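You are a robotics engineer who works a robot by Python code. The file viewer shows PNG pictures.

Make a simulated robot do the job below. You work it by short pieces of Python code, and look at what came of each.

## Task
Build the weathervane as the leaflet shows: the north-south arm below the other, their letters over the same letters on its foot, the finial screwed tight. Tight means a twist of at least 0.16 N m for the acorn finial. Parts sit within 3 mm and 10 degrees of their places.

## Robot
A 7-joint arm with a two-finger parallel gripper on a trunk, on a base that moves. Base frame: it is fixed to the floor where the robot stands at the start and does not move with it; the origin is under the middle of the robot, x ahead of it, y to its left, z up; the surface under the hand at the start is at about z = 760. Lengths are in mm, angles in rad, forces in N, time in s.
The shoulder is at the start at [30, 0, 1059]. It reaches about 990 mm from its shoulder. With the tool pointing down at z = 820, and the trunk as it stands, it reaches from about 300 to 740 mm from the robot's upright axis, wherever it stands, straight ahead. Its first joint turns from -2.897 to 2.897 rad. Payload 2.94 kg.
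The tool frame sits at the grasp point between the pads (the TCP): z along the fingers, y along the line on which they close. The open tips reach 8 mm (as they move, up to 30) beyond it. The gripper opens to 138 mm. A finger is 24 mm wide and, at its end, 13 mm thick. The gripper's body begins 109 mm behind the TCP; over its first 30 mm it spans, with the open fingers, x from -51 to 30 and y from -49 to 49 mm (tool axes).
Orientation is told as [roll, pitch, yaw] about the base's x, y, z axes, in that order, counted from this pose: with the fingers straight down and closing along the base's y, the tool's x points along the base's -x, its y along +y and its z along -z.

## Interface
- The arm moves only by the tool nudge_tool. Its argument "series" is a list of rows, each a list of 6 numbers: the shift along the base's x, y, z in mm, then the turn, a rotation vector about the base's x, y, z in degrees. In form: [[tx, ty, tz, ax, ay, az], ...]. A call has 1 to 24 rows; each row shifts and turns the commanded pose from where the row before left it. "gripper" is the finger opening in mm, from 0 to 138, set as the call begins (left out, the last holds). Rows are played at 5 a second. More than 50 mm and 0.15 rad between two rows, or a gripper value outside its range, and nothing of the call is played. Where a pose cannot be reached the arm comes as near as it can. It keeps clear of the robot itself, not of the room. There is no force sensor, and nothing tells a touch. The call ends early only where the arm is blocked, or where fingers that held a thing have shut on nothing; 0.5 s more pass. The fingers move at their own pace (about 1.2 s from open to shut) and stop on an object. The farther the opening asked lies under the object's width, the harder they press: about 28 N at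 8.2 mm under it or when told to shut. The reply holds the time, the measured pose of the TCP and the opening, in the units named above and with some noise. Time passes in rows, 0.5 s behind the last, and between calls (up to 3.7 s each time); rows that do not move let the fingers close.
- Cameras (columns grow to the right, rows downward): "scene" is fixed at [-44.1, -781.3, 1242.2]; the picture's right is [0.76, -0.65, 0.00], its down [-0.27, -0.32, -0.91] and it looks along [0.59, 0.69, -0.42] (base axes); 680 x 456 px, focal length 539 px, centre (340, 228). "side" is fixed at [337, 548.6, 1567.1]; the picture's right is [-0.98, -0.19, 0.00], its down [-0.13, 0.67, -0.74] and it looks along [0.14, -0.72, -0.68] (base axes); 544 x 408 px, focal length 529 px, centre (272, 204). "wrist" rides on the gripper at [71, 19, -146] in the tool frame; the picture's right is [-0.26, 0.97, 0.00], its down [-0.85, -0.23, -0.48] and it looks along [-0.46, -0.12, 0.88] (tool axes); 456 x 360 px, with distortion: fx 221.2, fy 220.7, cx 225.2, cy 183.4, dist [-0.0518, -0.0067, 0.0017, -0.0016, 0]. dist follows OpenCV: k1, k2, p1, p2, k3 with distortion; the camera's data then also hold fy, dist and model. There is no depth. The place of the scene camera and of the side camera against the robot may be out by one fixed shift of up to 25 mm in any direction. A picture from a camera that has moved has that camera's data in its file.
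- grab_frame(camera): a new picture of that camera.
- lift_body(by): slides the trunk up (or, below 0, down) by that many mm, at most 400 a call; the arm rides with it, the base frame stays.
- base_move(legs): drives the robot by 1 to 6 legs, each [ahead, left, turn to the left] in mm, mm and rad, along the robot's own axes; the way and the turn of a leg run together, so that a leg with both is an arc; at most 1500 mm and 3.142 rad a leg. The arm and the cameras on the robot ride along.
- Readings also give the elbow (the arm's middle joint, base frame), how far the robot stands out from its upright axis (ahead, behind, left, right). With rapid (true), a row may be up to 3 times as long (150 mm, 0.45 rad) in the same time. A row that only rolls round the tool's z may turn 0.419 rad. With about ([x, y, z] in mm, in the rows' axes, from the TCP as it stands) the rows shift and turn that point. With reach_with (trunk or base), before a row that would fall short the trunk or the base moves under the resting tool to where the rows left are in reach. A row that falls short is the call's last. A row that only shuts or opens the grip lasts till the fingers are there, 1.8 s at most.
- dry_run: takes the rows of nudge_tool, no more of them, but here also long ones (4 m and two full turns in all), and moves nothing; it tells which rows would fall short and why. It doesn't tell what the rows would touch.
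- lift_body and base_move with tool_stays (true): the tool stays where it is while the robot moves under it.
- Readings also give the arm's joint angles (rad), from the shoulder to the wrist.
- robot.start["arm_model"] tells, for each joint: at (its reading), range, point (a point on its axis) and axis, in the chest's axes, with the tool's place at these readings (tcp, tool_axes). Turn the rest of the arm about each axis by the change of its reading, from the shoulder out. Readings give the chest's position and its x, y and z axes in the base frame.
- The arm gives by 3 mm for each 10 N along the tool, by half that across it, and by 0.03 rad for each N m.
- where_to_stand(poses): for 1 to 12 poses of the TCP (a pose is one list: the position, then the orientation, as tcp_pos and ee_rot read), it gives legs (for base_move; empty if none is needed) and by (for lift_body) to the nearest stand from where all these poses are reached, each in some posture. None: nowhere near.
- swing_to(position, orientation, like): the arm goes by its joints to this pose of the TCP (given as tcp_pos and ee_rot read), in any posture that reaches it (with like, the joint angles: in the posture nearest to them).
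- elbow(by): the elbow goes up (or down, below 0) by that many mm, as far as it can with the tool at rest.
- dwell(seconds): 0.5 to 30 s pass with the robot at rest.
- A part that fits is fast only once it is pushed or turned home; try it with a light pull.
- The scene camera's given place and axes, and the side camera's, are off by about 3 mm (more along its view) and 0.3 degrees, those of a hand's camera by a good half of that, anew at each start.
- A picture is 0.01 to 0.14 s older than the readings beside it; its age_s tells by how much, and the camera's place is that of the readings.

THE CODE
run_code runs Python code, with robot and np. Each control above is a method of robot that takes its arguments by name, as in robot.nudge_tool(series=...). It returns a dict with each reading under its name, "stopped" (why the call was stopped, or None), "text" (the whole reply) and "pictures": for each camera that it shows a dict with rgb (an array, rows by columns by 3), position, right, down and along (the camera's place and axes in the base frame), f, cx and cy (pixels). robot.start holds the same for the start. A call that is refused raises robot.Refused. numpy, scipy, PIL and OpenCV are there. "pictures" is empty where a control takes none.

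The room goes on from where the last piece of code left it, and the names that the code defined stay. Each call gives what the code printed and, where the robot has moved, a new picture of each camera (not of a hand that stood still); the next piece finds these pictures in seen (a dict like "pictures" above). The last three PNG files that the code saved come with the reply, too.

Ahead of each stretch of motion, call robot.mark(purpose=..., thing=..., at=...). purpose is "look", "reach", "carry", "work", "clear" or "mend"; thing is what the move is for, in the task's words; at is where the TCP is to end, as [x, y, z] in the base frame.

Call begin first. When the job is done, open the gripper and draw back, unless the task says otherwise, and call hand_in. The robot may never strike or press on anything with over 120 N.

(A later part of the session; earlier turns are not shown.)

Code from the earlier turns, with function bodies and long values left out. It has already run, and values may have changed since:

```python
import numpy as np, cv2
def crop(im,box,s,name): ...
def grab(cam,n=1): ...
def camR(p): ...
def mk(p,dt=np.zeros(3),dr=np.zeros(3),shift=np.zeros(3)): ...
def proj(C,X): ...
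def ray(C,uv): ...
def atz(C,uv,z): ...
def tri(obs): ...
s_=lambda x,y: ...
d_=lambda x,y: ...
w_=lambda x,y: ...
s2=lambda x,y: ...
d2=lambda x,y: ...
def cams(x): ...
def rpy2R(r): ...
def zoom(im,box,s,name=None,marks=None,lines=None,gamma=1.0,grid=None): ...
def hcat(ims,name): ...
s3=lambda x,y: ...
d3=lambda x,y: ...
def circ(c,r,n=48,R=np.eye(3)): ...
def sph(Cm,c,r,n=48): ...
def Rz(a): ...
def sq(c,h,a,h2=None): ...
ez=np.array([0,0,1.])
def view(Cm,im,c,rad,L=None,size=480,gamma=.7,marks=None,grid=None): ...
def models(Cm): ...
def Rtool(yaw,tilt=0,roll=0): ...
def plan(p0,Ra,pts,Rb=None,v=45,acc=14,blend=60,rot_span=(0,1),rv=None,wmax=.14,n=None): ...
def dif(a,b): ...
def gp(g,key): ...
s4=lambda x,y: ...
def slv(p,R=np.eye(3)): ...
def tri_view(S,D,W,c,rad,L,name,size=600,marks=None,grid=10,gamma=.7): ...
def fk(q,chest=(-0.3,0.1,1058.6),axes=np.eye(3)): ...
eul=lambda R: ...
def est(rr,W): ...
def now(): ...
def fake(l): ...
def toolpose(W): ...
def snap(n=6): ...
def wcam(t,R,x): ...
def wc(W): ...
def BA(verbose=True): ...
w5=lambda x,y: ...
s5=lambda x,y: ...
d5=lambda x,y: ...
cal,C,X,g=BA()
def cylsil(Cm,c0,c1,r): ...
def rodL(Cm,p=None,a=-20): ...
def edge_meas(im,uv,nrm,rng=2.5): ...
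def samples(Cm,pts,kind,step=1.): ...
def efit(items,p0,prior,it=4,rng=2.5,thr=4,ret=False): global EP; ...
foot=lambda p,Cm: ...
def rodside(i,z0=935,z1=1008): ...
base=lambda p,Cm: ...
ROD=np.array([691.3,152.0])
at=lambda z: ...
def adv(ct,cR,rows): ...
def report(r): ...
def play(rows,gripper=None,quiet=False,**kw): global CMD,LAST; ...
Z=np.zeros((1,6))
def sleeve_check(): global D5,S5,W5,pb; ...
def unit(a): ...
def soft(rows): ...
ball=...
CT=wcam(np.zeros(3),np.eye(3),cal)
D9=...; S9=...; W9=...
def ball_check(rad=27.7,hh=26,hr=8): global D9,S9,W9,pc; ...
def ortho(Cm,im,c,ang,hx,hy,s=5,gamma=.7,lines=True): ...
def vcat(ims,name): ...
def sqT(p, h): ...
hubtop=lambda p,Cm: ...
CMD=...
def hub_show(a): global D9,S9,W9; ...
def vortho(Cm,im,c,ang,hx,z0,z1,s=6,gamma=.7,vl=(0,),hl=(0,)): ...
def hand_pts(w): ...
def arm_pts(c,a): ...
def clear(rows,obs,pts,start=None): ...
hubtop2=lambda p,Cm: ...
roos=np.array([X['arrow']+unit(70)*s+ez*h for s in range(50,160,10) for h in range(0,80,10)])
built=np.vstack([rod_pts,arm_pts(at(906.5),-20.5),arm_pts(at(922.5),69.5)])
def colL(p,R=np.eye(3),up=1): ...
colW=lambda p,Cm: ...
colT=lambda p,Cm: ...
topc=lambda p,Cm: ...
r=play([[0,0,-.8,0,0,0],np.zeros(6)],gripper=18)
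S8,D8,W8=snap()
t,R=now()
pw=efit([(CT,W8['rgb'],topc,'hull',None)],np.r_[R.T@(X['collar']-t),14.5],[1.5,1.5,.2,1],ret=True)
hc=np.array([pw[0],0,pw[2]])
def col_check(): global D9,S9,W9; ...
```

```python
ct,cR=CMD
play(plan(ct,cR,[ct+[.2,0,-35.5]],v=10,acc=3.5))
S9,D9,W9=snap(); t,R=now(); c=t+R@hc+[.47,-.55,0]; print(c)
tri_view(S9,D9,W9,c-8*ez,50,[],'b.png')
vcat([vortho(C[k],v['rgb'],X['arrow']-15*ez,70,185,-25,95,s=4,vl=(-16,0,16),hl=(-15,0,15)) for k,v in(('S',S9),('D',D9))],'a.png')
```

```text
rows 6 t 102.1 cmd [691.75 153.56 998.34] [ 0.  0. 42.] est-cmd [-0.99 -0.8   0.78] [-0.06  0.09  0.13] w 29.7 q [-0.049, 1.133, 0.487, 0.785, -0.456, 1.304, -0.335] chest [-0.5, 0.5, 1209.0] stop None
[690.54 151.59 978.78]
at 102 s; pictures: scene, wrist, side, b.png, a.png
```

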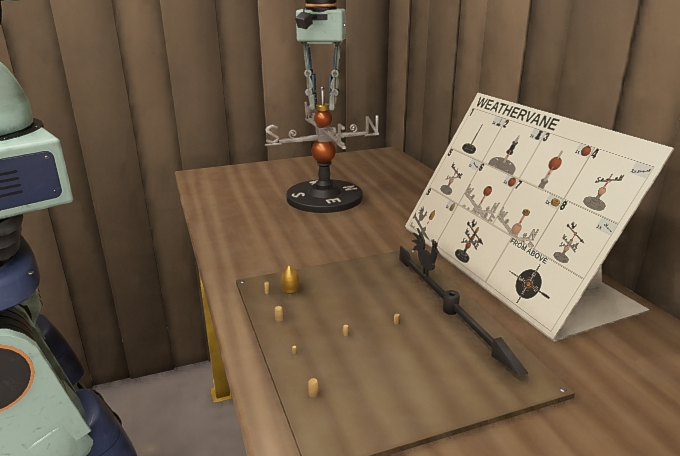

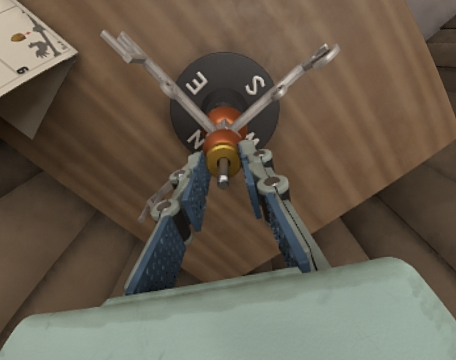

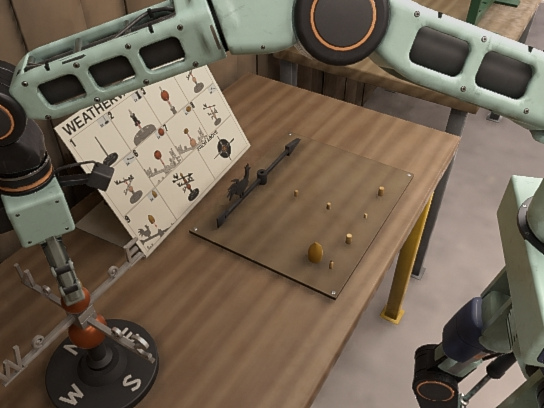

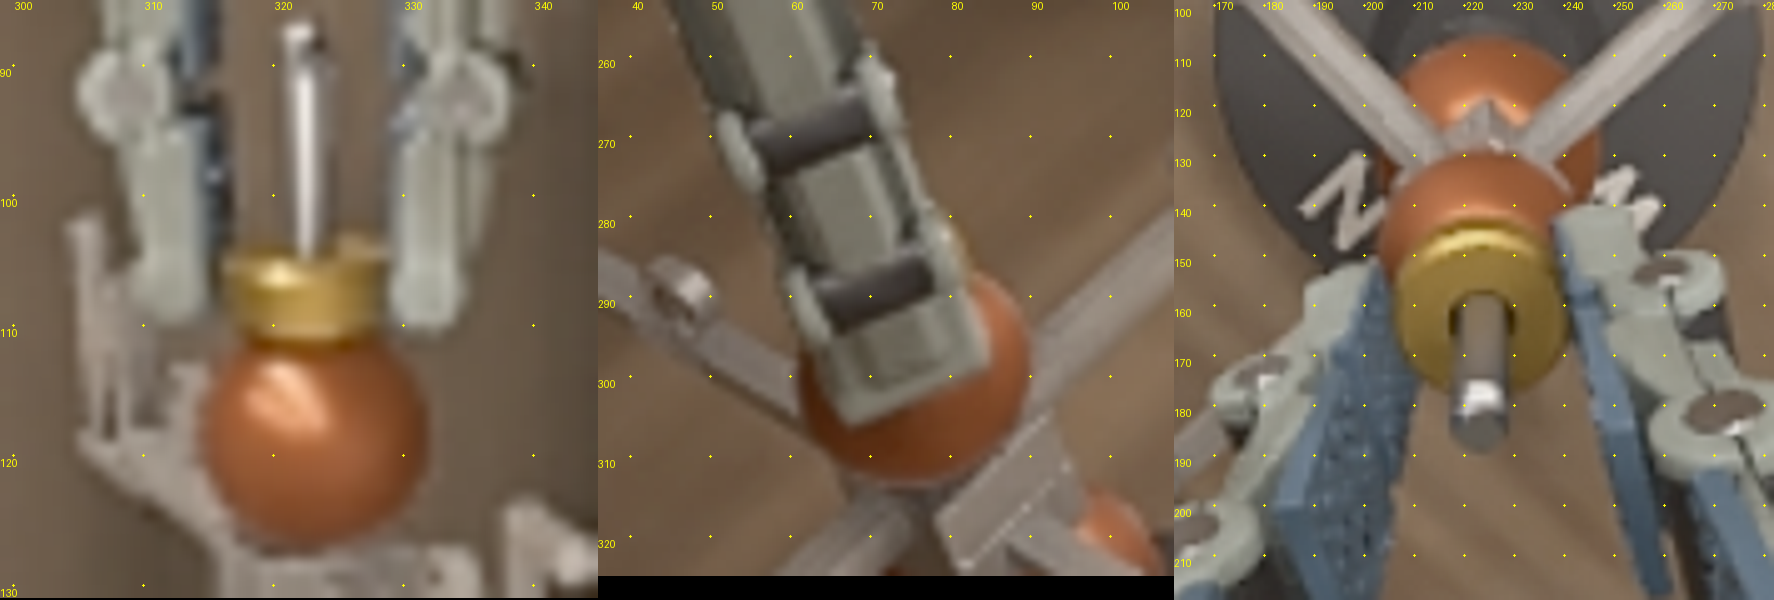

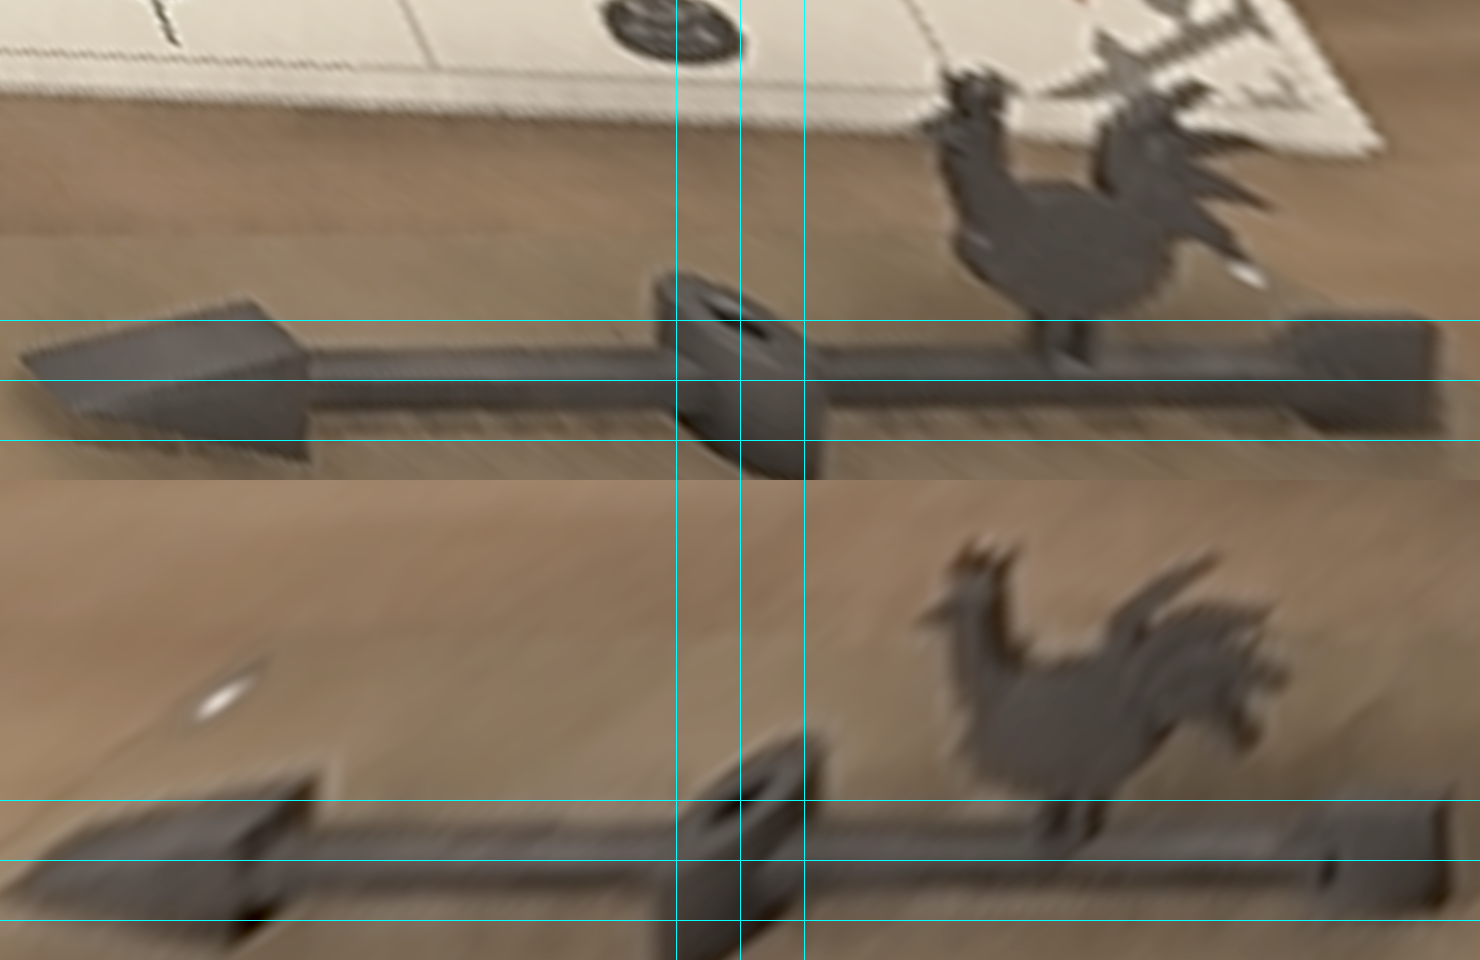

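```python
ct,cR=CMD
Rg=Rtool(70); Tg=np.r_[X['arrow'][:2],802]+[-.3,0,0]; pre=Tg+ez*40
rows=np.vstack([Z,soft(plan(ct,cR,[ct+ez*60+unit(-138)*10,at(1052)+unit(-122)*170,pre+ez*110+unit(160)*25,pre],Rg,blend=[40,80,55],acc=13,v=49,rot_span=(.2,.75)))])
cl=clear(rows,np.vstack([built,roos]),hand_pts(46));print(cl)
dr=robot.dry_run(series=rows[1:].tolist())['text'];print(len(rows),dr)
def arwL(p,a=70): return [circ(p,11.5),circ(p,4.5),circ(p-30*ez,11.5),np.array([p-15*ez+s*unit(a) for s in np.linspace(-176,176,20)])]
if 'every row' in dr and min(cl[2:])>12:
    robot.mark(purpose='clear',thing='brass collar',at=(ct+ez*60).round(1).tolist())
    play(rows[:1],gripper=46)
    robot.mark(purpose='reach',thing='arrow',at=Tg.round(1).tolist())
    play(rows[1:])
    S6,D6,W6=snap(); t,R=now()
    tri_view(S6,D6,W6,X['arrow'],55,arwL(X['arrow']),'a.png')
    arwT=lambda p,Cm:np.vstack([circ(p[:3],p[3]-.7,60),circ(p[:3]+ez*.7,p[3],60),circ(p[:3]+ez*30,p[3],60)])
    print(efit([(CT,W6['rgb'],arwT,'hull',None)],np.r_[R.T@(X['arrow']-t),11.5],[1.5,1.5,.2,1],ret=True),R.T@(X['arrow']-t))
    hcat([view(C[k],v['rgb'],at(960),70,colL(at(978.4)),size=700,gamma=.7) for k,v in(('S',S6),('D',D6))],'b.png')
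```

```text
[18, 18, 18, 17, 36, 59, 58, 73, 105, 121, 100, 87, 74, 59, 41, 38, 37, 40, 41]
19 every row is in reach
rows 1 t 102.9 cmd [691.75 153.56 998.34] [ 0.  0. 42.] est-cmd [0.38 0.65 1.29] [-0.05  0.05  0.14] w 45.7 q [-0.052, 1.134, 0.487, 0.778, -0.456, 1.307, -0.337] chest [-0.3, 0.6, 1209.0] stop None
rows 18 t 107.0 cmd [ 527.12 -356.31  842.  ] [ 0.  0. 70.] est-cmd [ 1.05 -1.89  0.99] [-0.07 -0.18 -0.05] w 45.7 q [0.908, 1.185, 0.511, 1.227, -0.627, 0.88, -1.491] chest [-0.3, 0.4, 1206.7] stop None
 n [83] mad px 0.28 sd [0.13 0.09 0.2  0.07]
[-1.73  1.88 45.11 11.15] [-1.52  1.5  45.1 ]
at 107 s; pictures: scene, wrist, side, a.png, b.png
```

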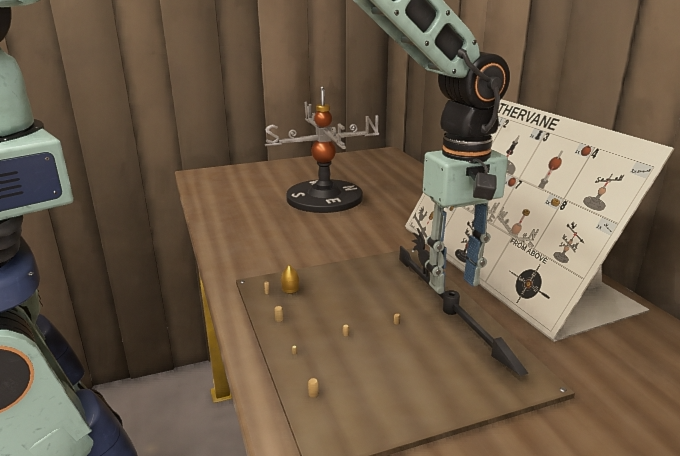

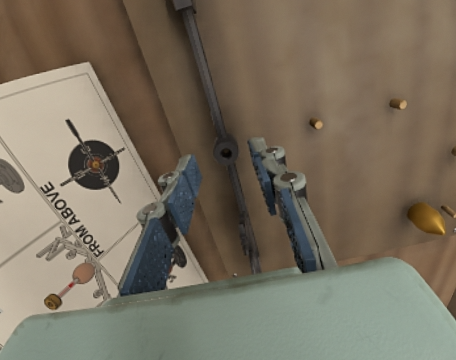

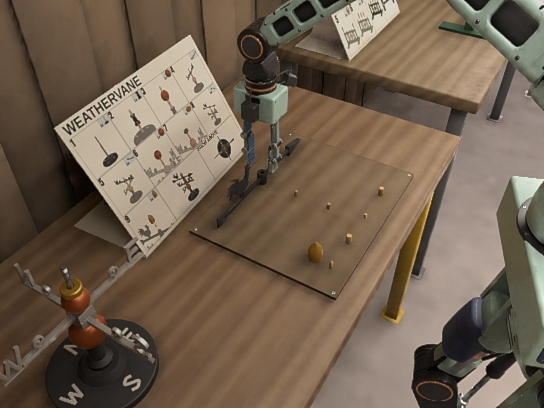

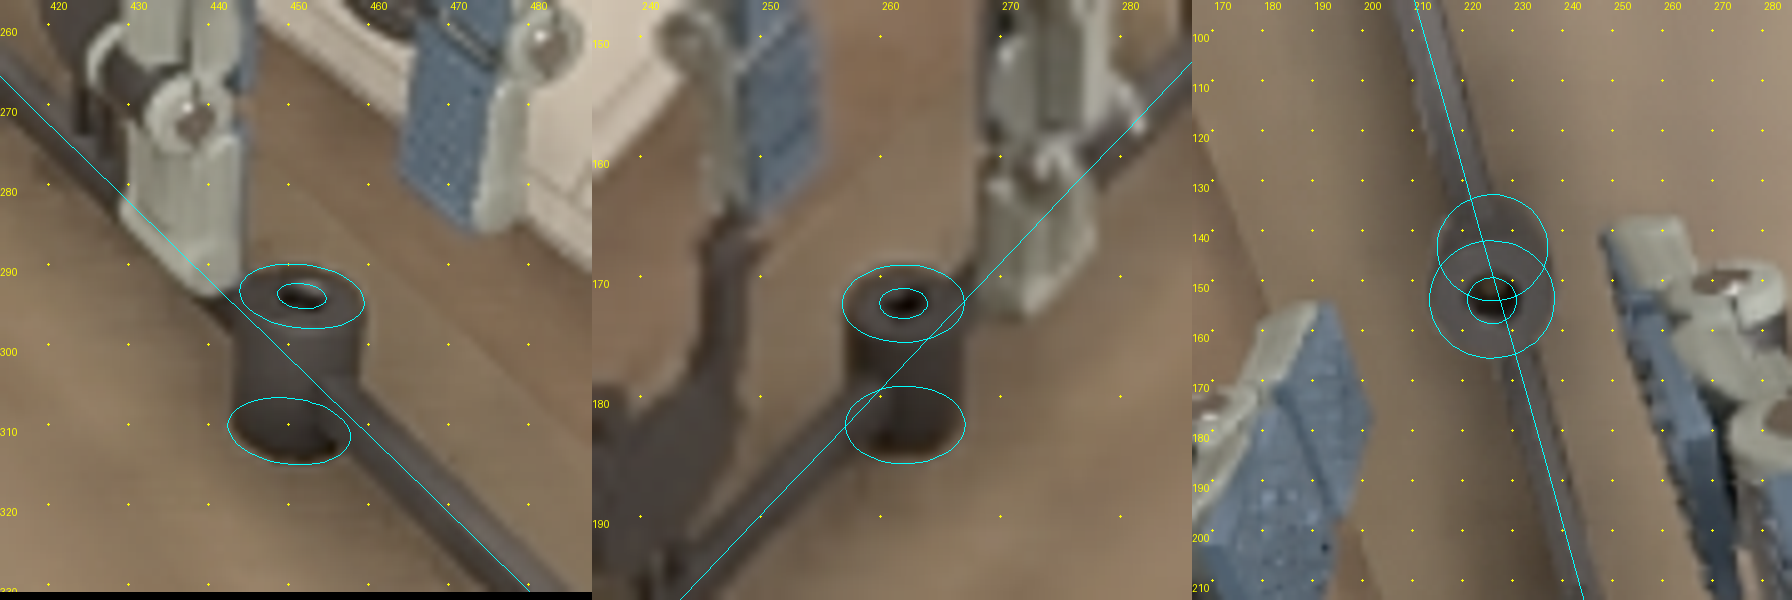

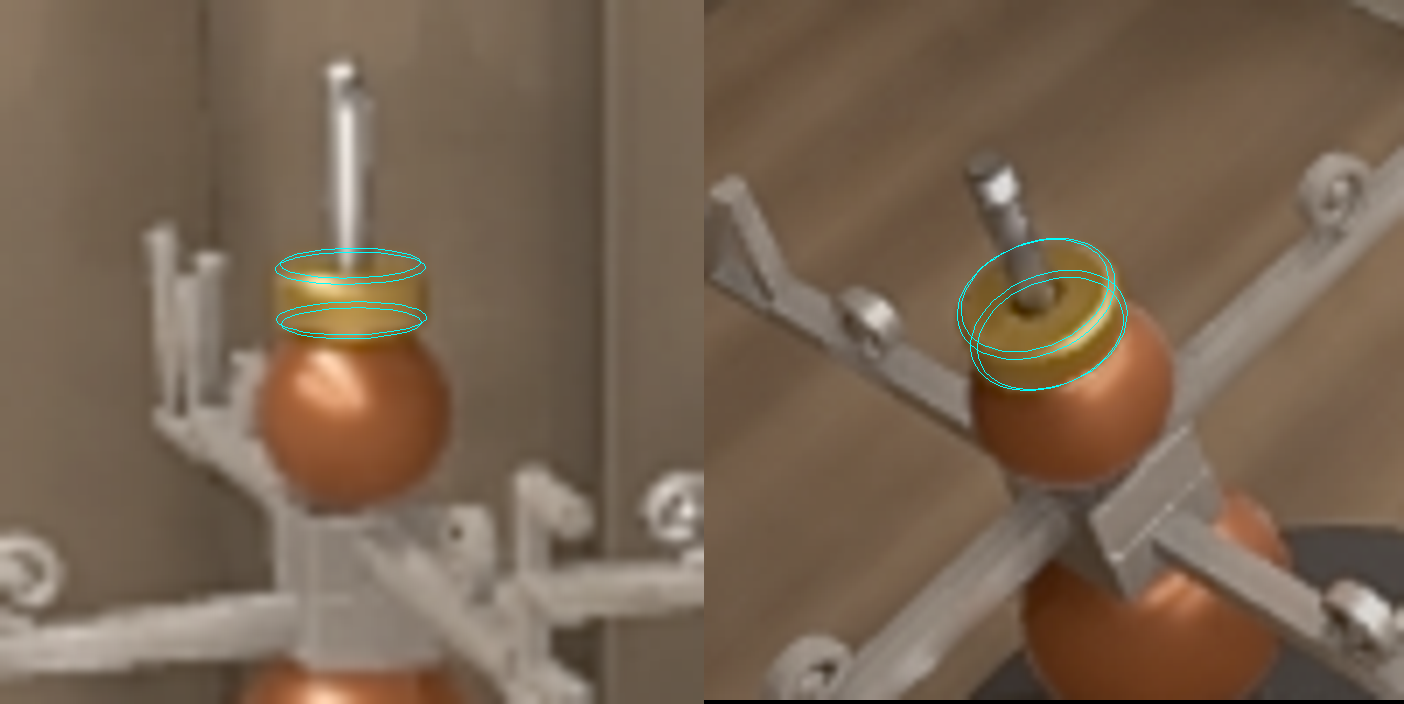

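```python
SB,DB=S6,D6
ct,cR=CMD
play(soft(plan(ct,cR,[Tg+cR@np.array([-1.1,1.3,0])],v=15,acc=6)))
S7,D7,W7=snap(); t,R=now()
pw=efit([(CT,W7['rgb'],arwT,'hull',None)],np.r_[R.T@(X['arrow']-t),11.2],[1.5,1.5,.2,1],ret=True);print(pw,R.T@(X['arrow']-t))
tri_view(S7,D7,W7,X['arrow'],45,arwL(X['arrow']),'a.png')
```

```text
rows 6 t 108.5 cmd [ 526.27 -354.83  802.  ] [ 0.  0. 70.] est-cmd [ 0.63 -0.09 -1.3 ] [-0.   -0.18 -0.07] w 45.7 q [0.888, 1.26, 0.483, 1.199, -0.641, 0.827, -1.484] chest [-0.3, 0.4, 1206.7] stop None
 n [100] mad px 0.19 sd [0.13 0.06 0.2  0.04]
[ 0.46 -0.35  2.82 11.43] [ 1.13 -0.95  2.81]
at 109 s; pictures: scene, wrist, side, a.png
```

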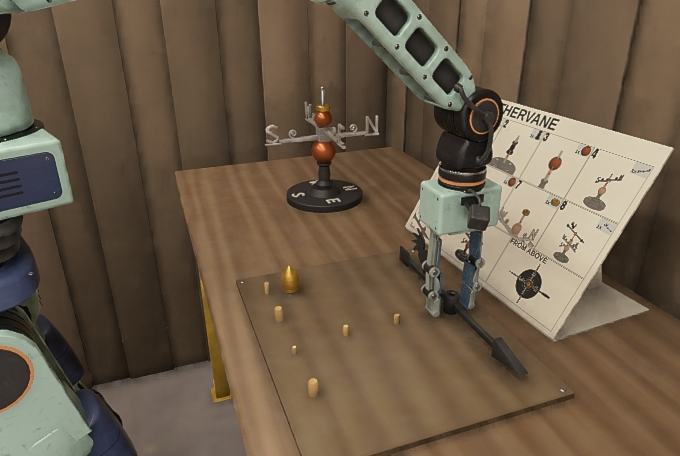

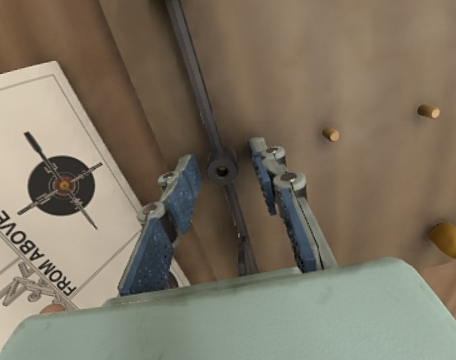

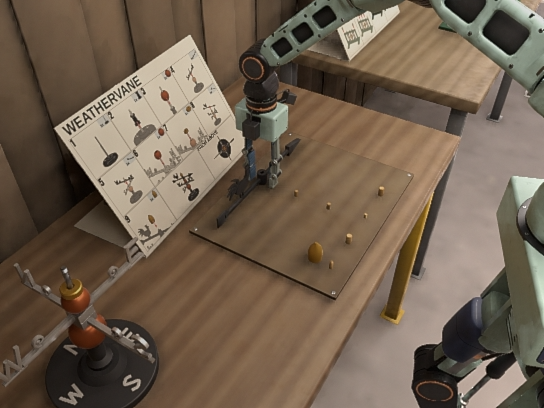

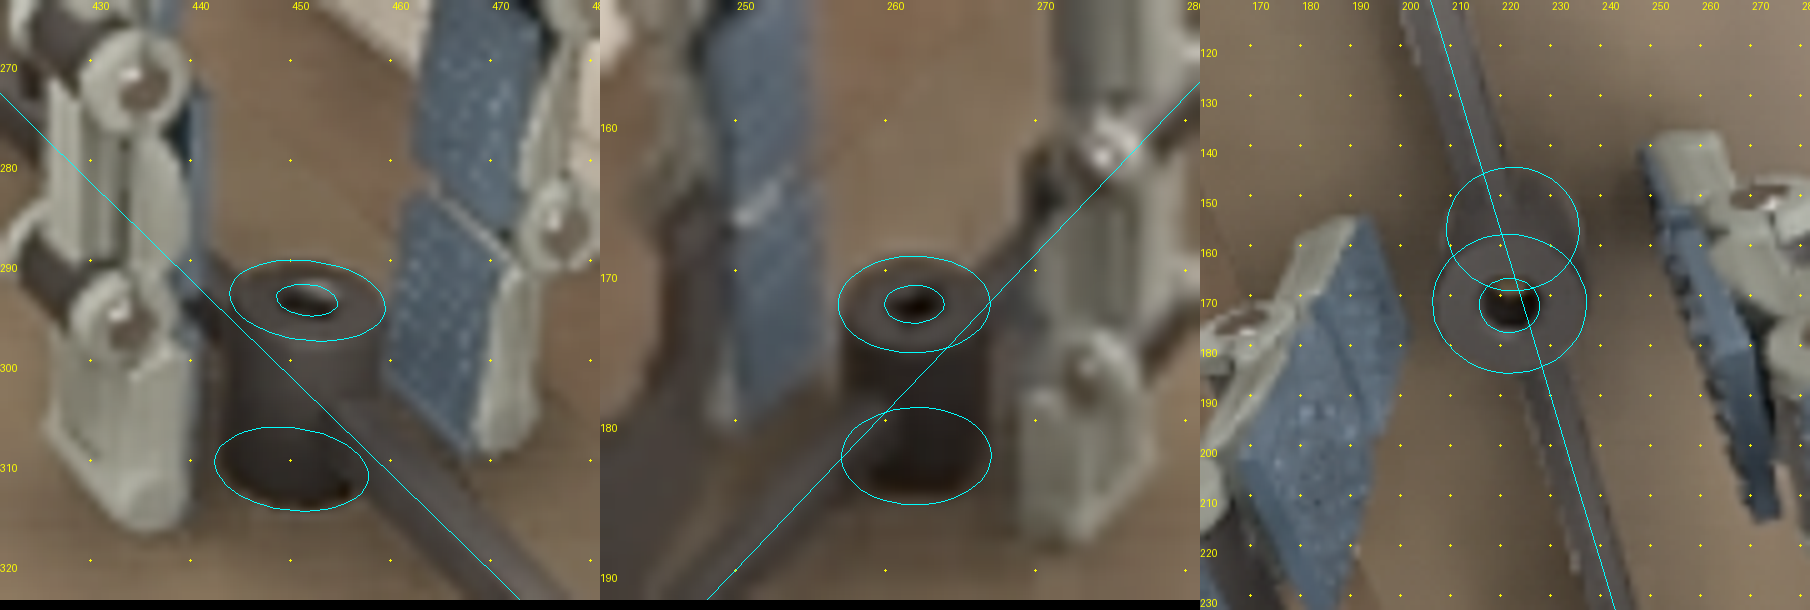

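```python
r=play(Z,gripper=12.5)
S8,D8,W8=snap(); t,R=now()
pw=efit([(CT,W8['rgb'],arwT,'hull',None)],np.r_[pw[0],0,pw[2:]],[1.5,1.5,.2,1],ret=True);print(pw)
hc=np.array([.6,0,3.]); Rgrip=R
def arw_check():
    global S9,D9,W9
    S9,D9,W9=snap(); t,R=now(); c=t+R@hc; print('hub top est',c,'(centred was 690.15,154.0)')
    c=c+[1.1,-2,0]
    tri_view(S9,D9,W9,c-22*ez,45,lambda cm:arwL(c)[:3]+rodL(cm,at(1016.5))[:3],'a.png')
    tri_view(S9,D9,W9,c-22*ez,45,[],'b.png')
    vcat([vortho(C[k],v['rgb'],at(c[2]-15),69.5,185,-35,55,s=4,vl=(-16,0,16),hl=(-15,0,15)) for k,v in(('S',S9),('D',D9))],'c.png')
if 20<r['width']<25:
    ct,cR=CMD; Rp=Rtool(69.5); Tp=np.array([689.7,154.2,1016.5+30+6])-Rp@hc
    rows=soft(plan(ct,cR,[ct+ez*150+[-10,10,0],Tp+np.array([-125,-125,22]),Tp],Rp,blend=[80,80],v=44,acc=10))
    held=np.array([[s,0,33] for s in range(-176,177,6)])
    cl=clear(rows,built,np.vstack([hand_pts(23),held]));print(cl)
    dr=robot.dry_run(series=rows.tolist())['text'];print(len(rows),dr)
    if 'every row' in dr and min(cl[:-4])>12:
        robot.mark(purpose='carry',thing='arrow',at=(at(1008)-Rp@hc).round(1).tolist())
        play(rows); arw_check()
```

```text
rows 1 t 109.3 cmd [ 526.27 -354.83  802.  ] [ 0.  0. 70.] est-cmd [ 0.6  -0.9  -0.64] [-0.07 -0.21 -0.21] w 24.1 q [0.89, 1.258, 0.483, 1.199, -0.641, 0.827, -1.482] chest [-0.3, 0.4, 1206.7] stop None
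 n [95] mad px 0.26 sd [0.13 0.06 0.2  0.04]
[ 1.08  0.01  2.85 11.82]
[261, 251, 237, 222, 200, 170, 132, 95, 62, 47, 49, 64, 68, 63, 58, 43, 27, 16, 10, 9, 9]
21 every row is in reach
rows 21 t 113.9 cmd [ 689.91  154.76 1055.5 ] [ 0.   0.  69.5] est-cmd [1.3  0.64 0.39] [-0.04 -0.09  0.4 ] w 24.1 q [-0.033, 1.1, 0.602, 0.71, -0.536, 1.435, -0.805] chest [-0.1, 0.5, 1207.2] stop None
hub top est [ 691.01  154.84 1052.89] (centred was 690.15,154.0)
at 114 s; pictures: scene, wrist, side, a.png, b.png, c.png
```

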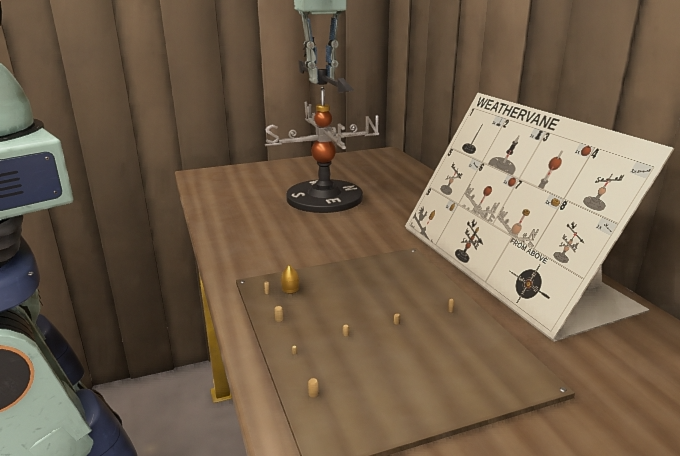

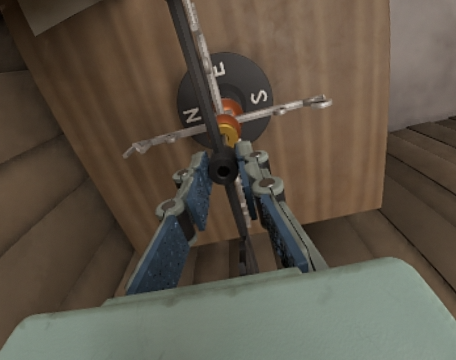

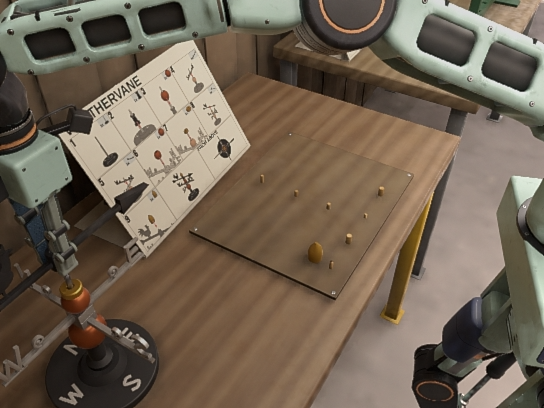

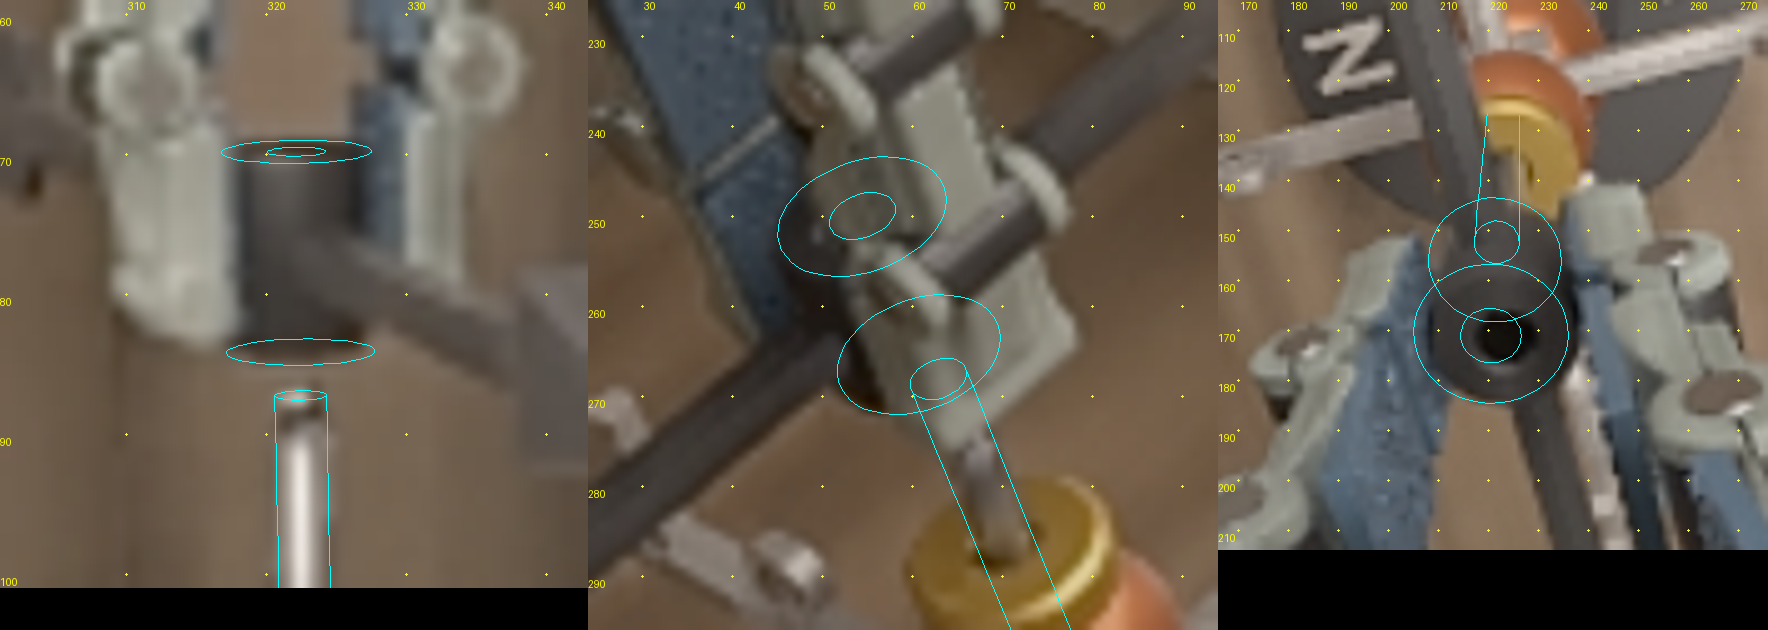

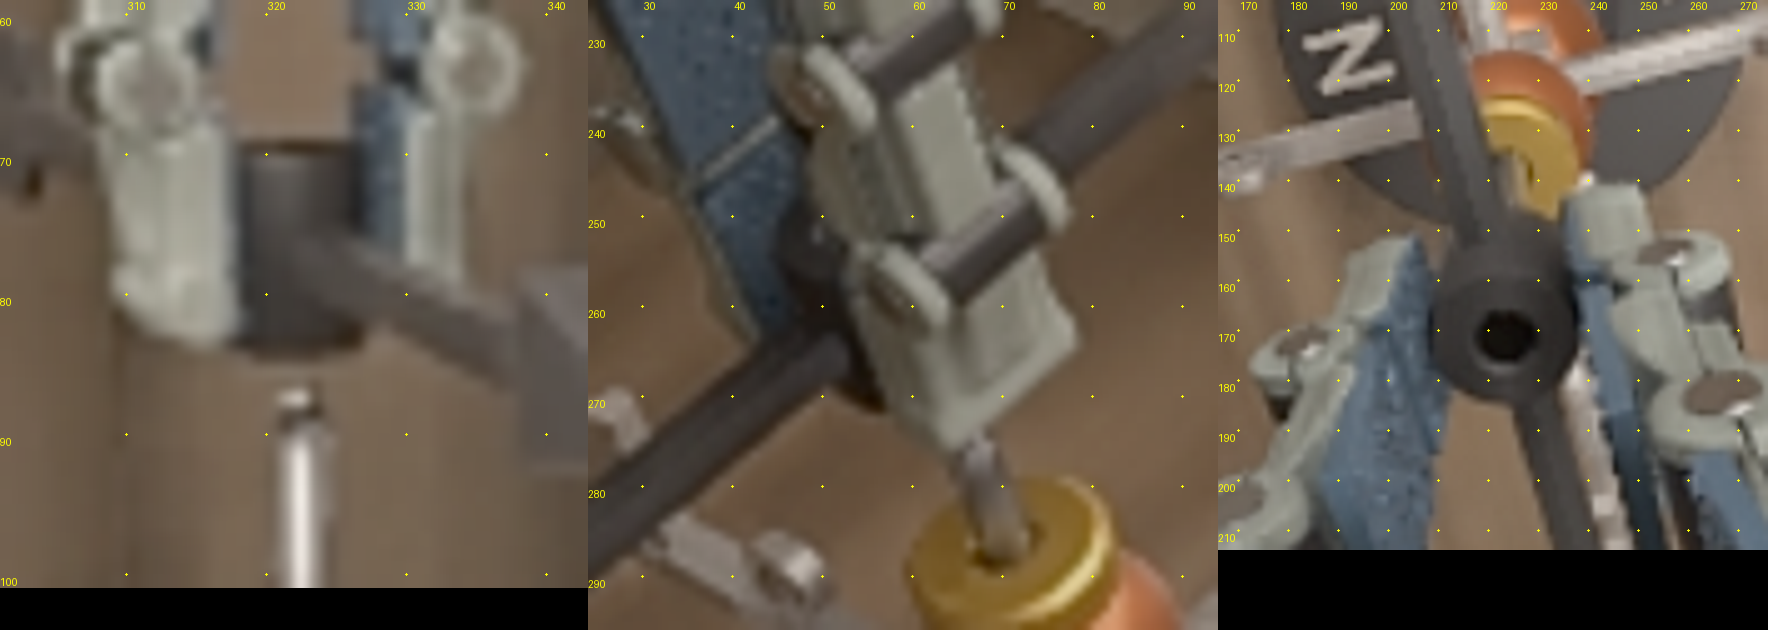

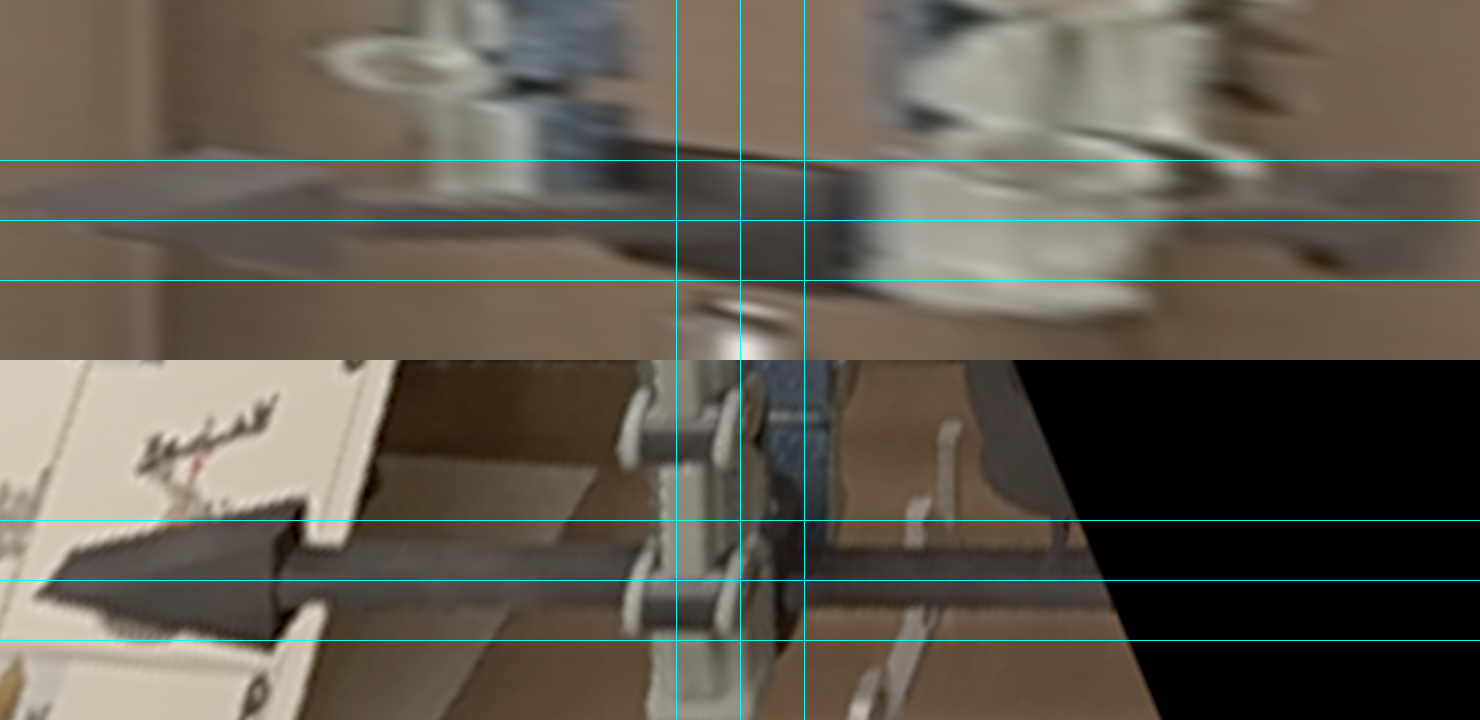

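```python
hc[0]=.8
play([[-.3,-.2,-2,0,0,-.3],[0,0,-3,0,0,0],[0,0,-3,0,0,0],[0,0,-3,0,0,0],[0,0,-2,0,0,0]])
arw_check()
```

```text
rows 5 t 115.3 cmd [ 689.61  154.56 1042.5 ] [ 0.   0.  69.2] est-cmd [-0.02 -0.59  0.81] [-0.09 -0.07  0.22] w 24.1 q [-0.023, 1.1, 0.597, 0.749, -0.536, 1.4, -0.789] chest [-0.0, 0.3, 1207.2] stop None
hub top est [ 689.31  153.22 1040.31] (centred was 690.15,154.0)
at 115 s; pictures: scene, wrist, side, a.png, b.png, c.png
```

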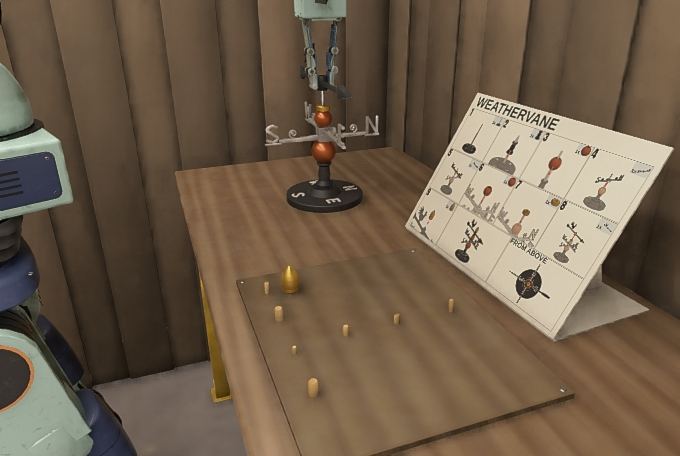

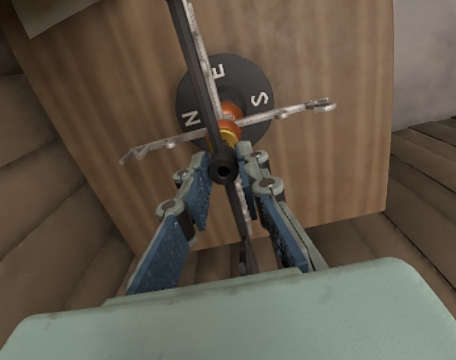

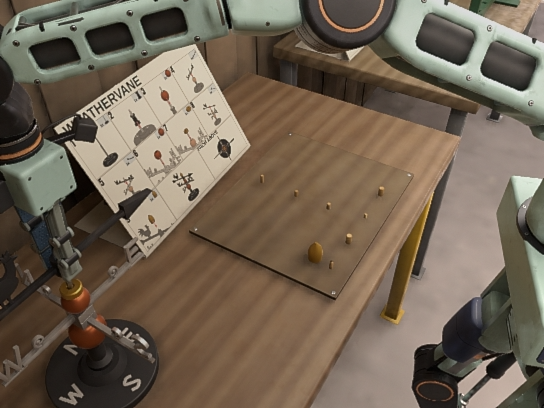

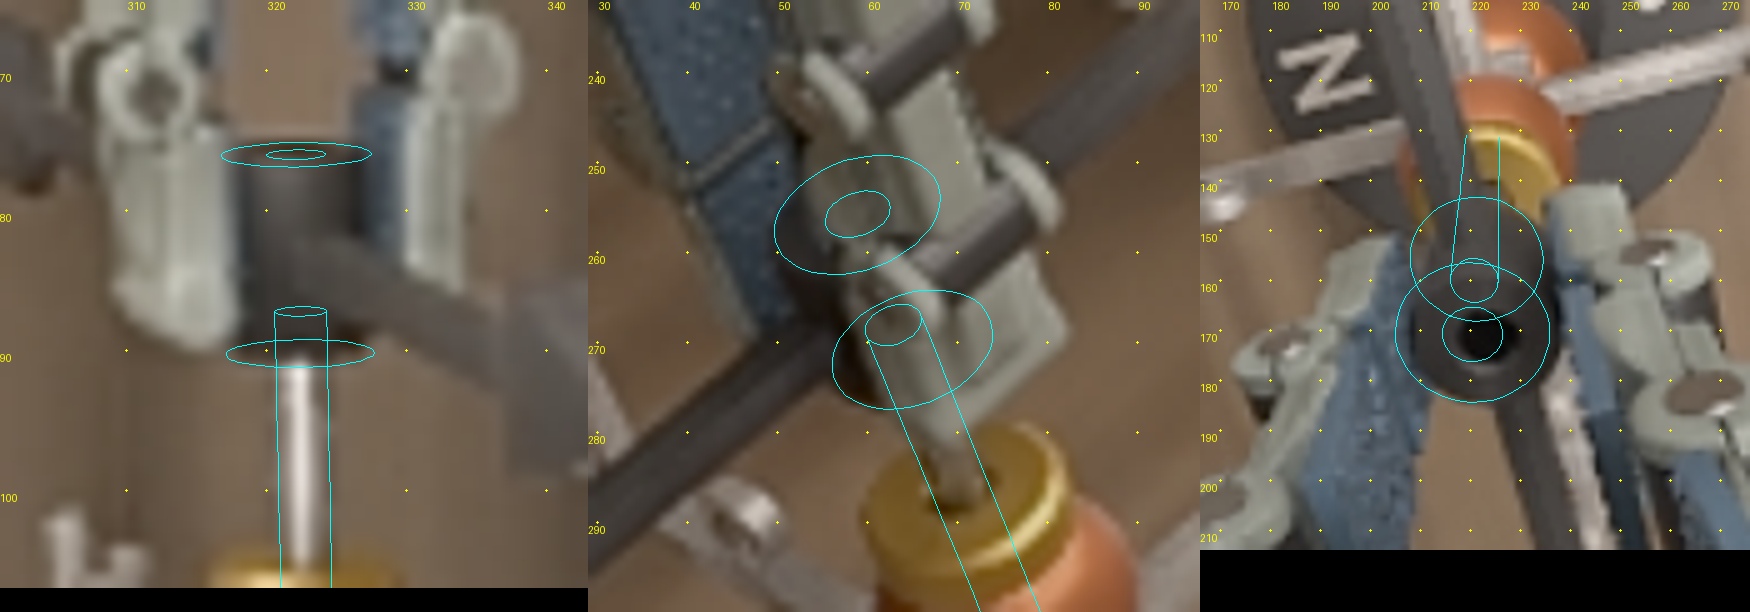

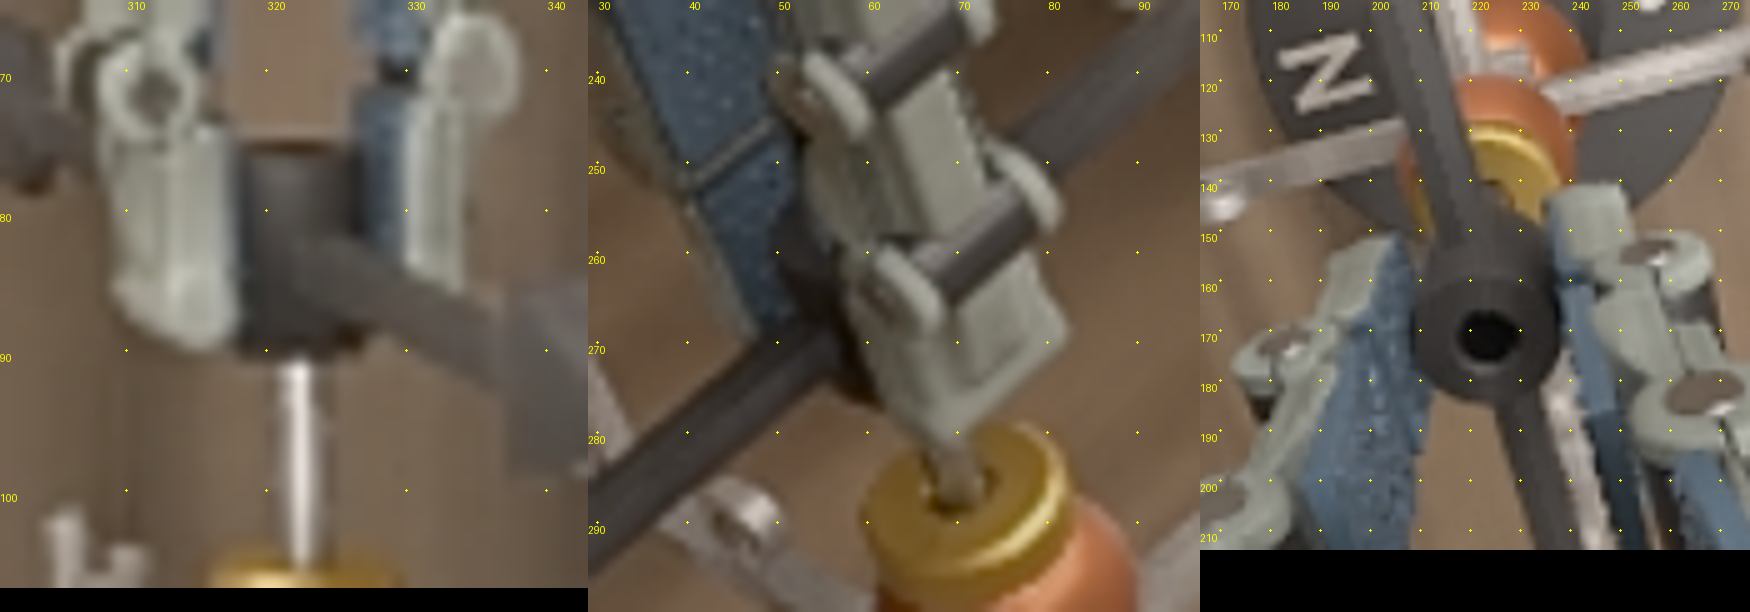

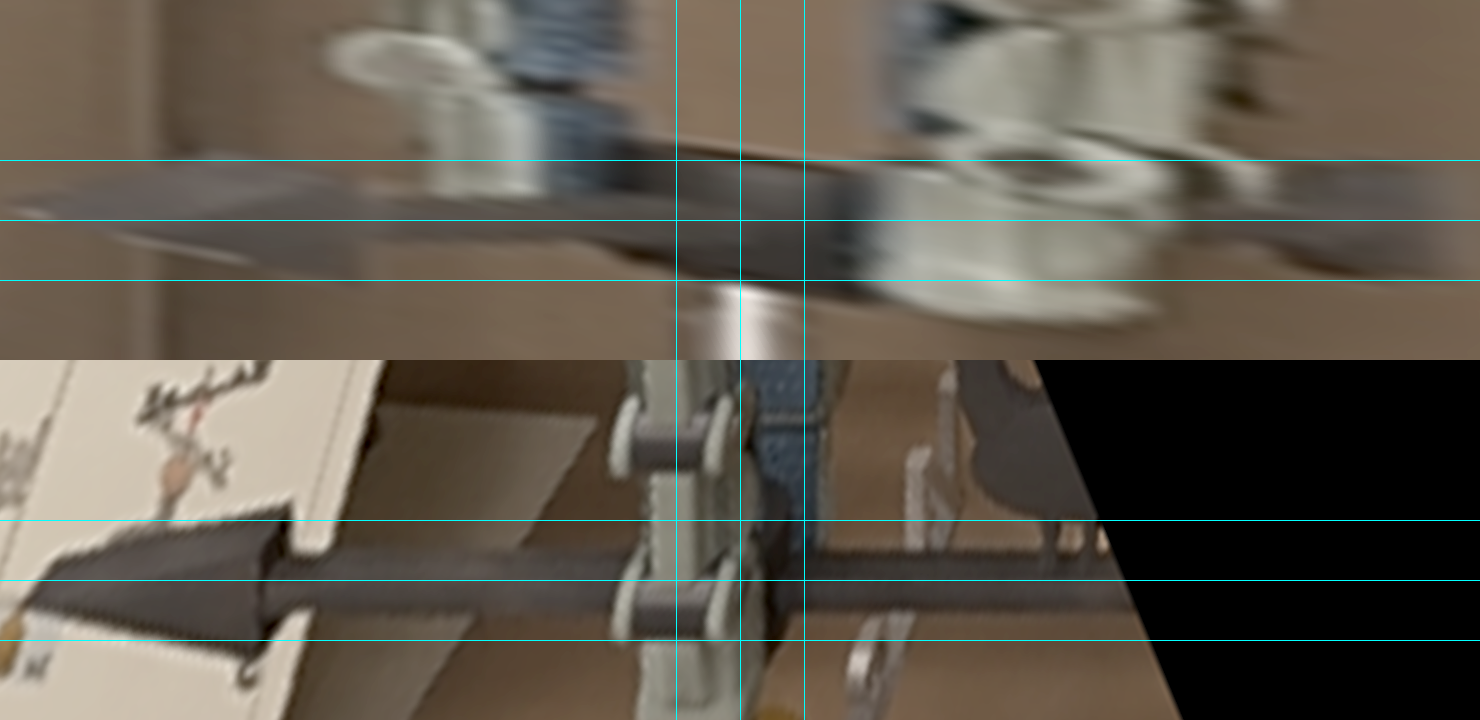

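```python
play([[.65,.5,-.7,0,0,0],[0,0,-1.3,0,0,0],[0,0,-2,0,0,0],[0,0,-2,0,0,0],[0,0,-1,0,0,0]])
arw_check()
```

```text
rows 5 t 116.8 cmd [ 690.26  155.06 1035.5 ] [ 0.   0.  69.2] est-cmd [ 0.02 -1.55  0.86] [-0.2  -0.01  0.16] w 24.1 q [-0.024, 1.11, 0.593, 0.749, -0.538, 1.391, -0.787] chest [-0.4, 0.2, 1207.2] stop None
hub top est [ 690.    152.75 1033.36] (centred was 690.15,154.0)
at 117 s; pictures: scene, wrist, side, a.png, b.png, c.png
```

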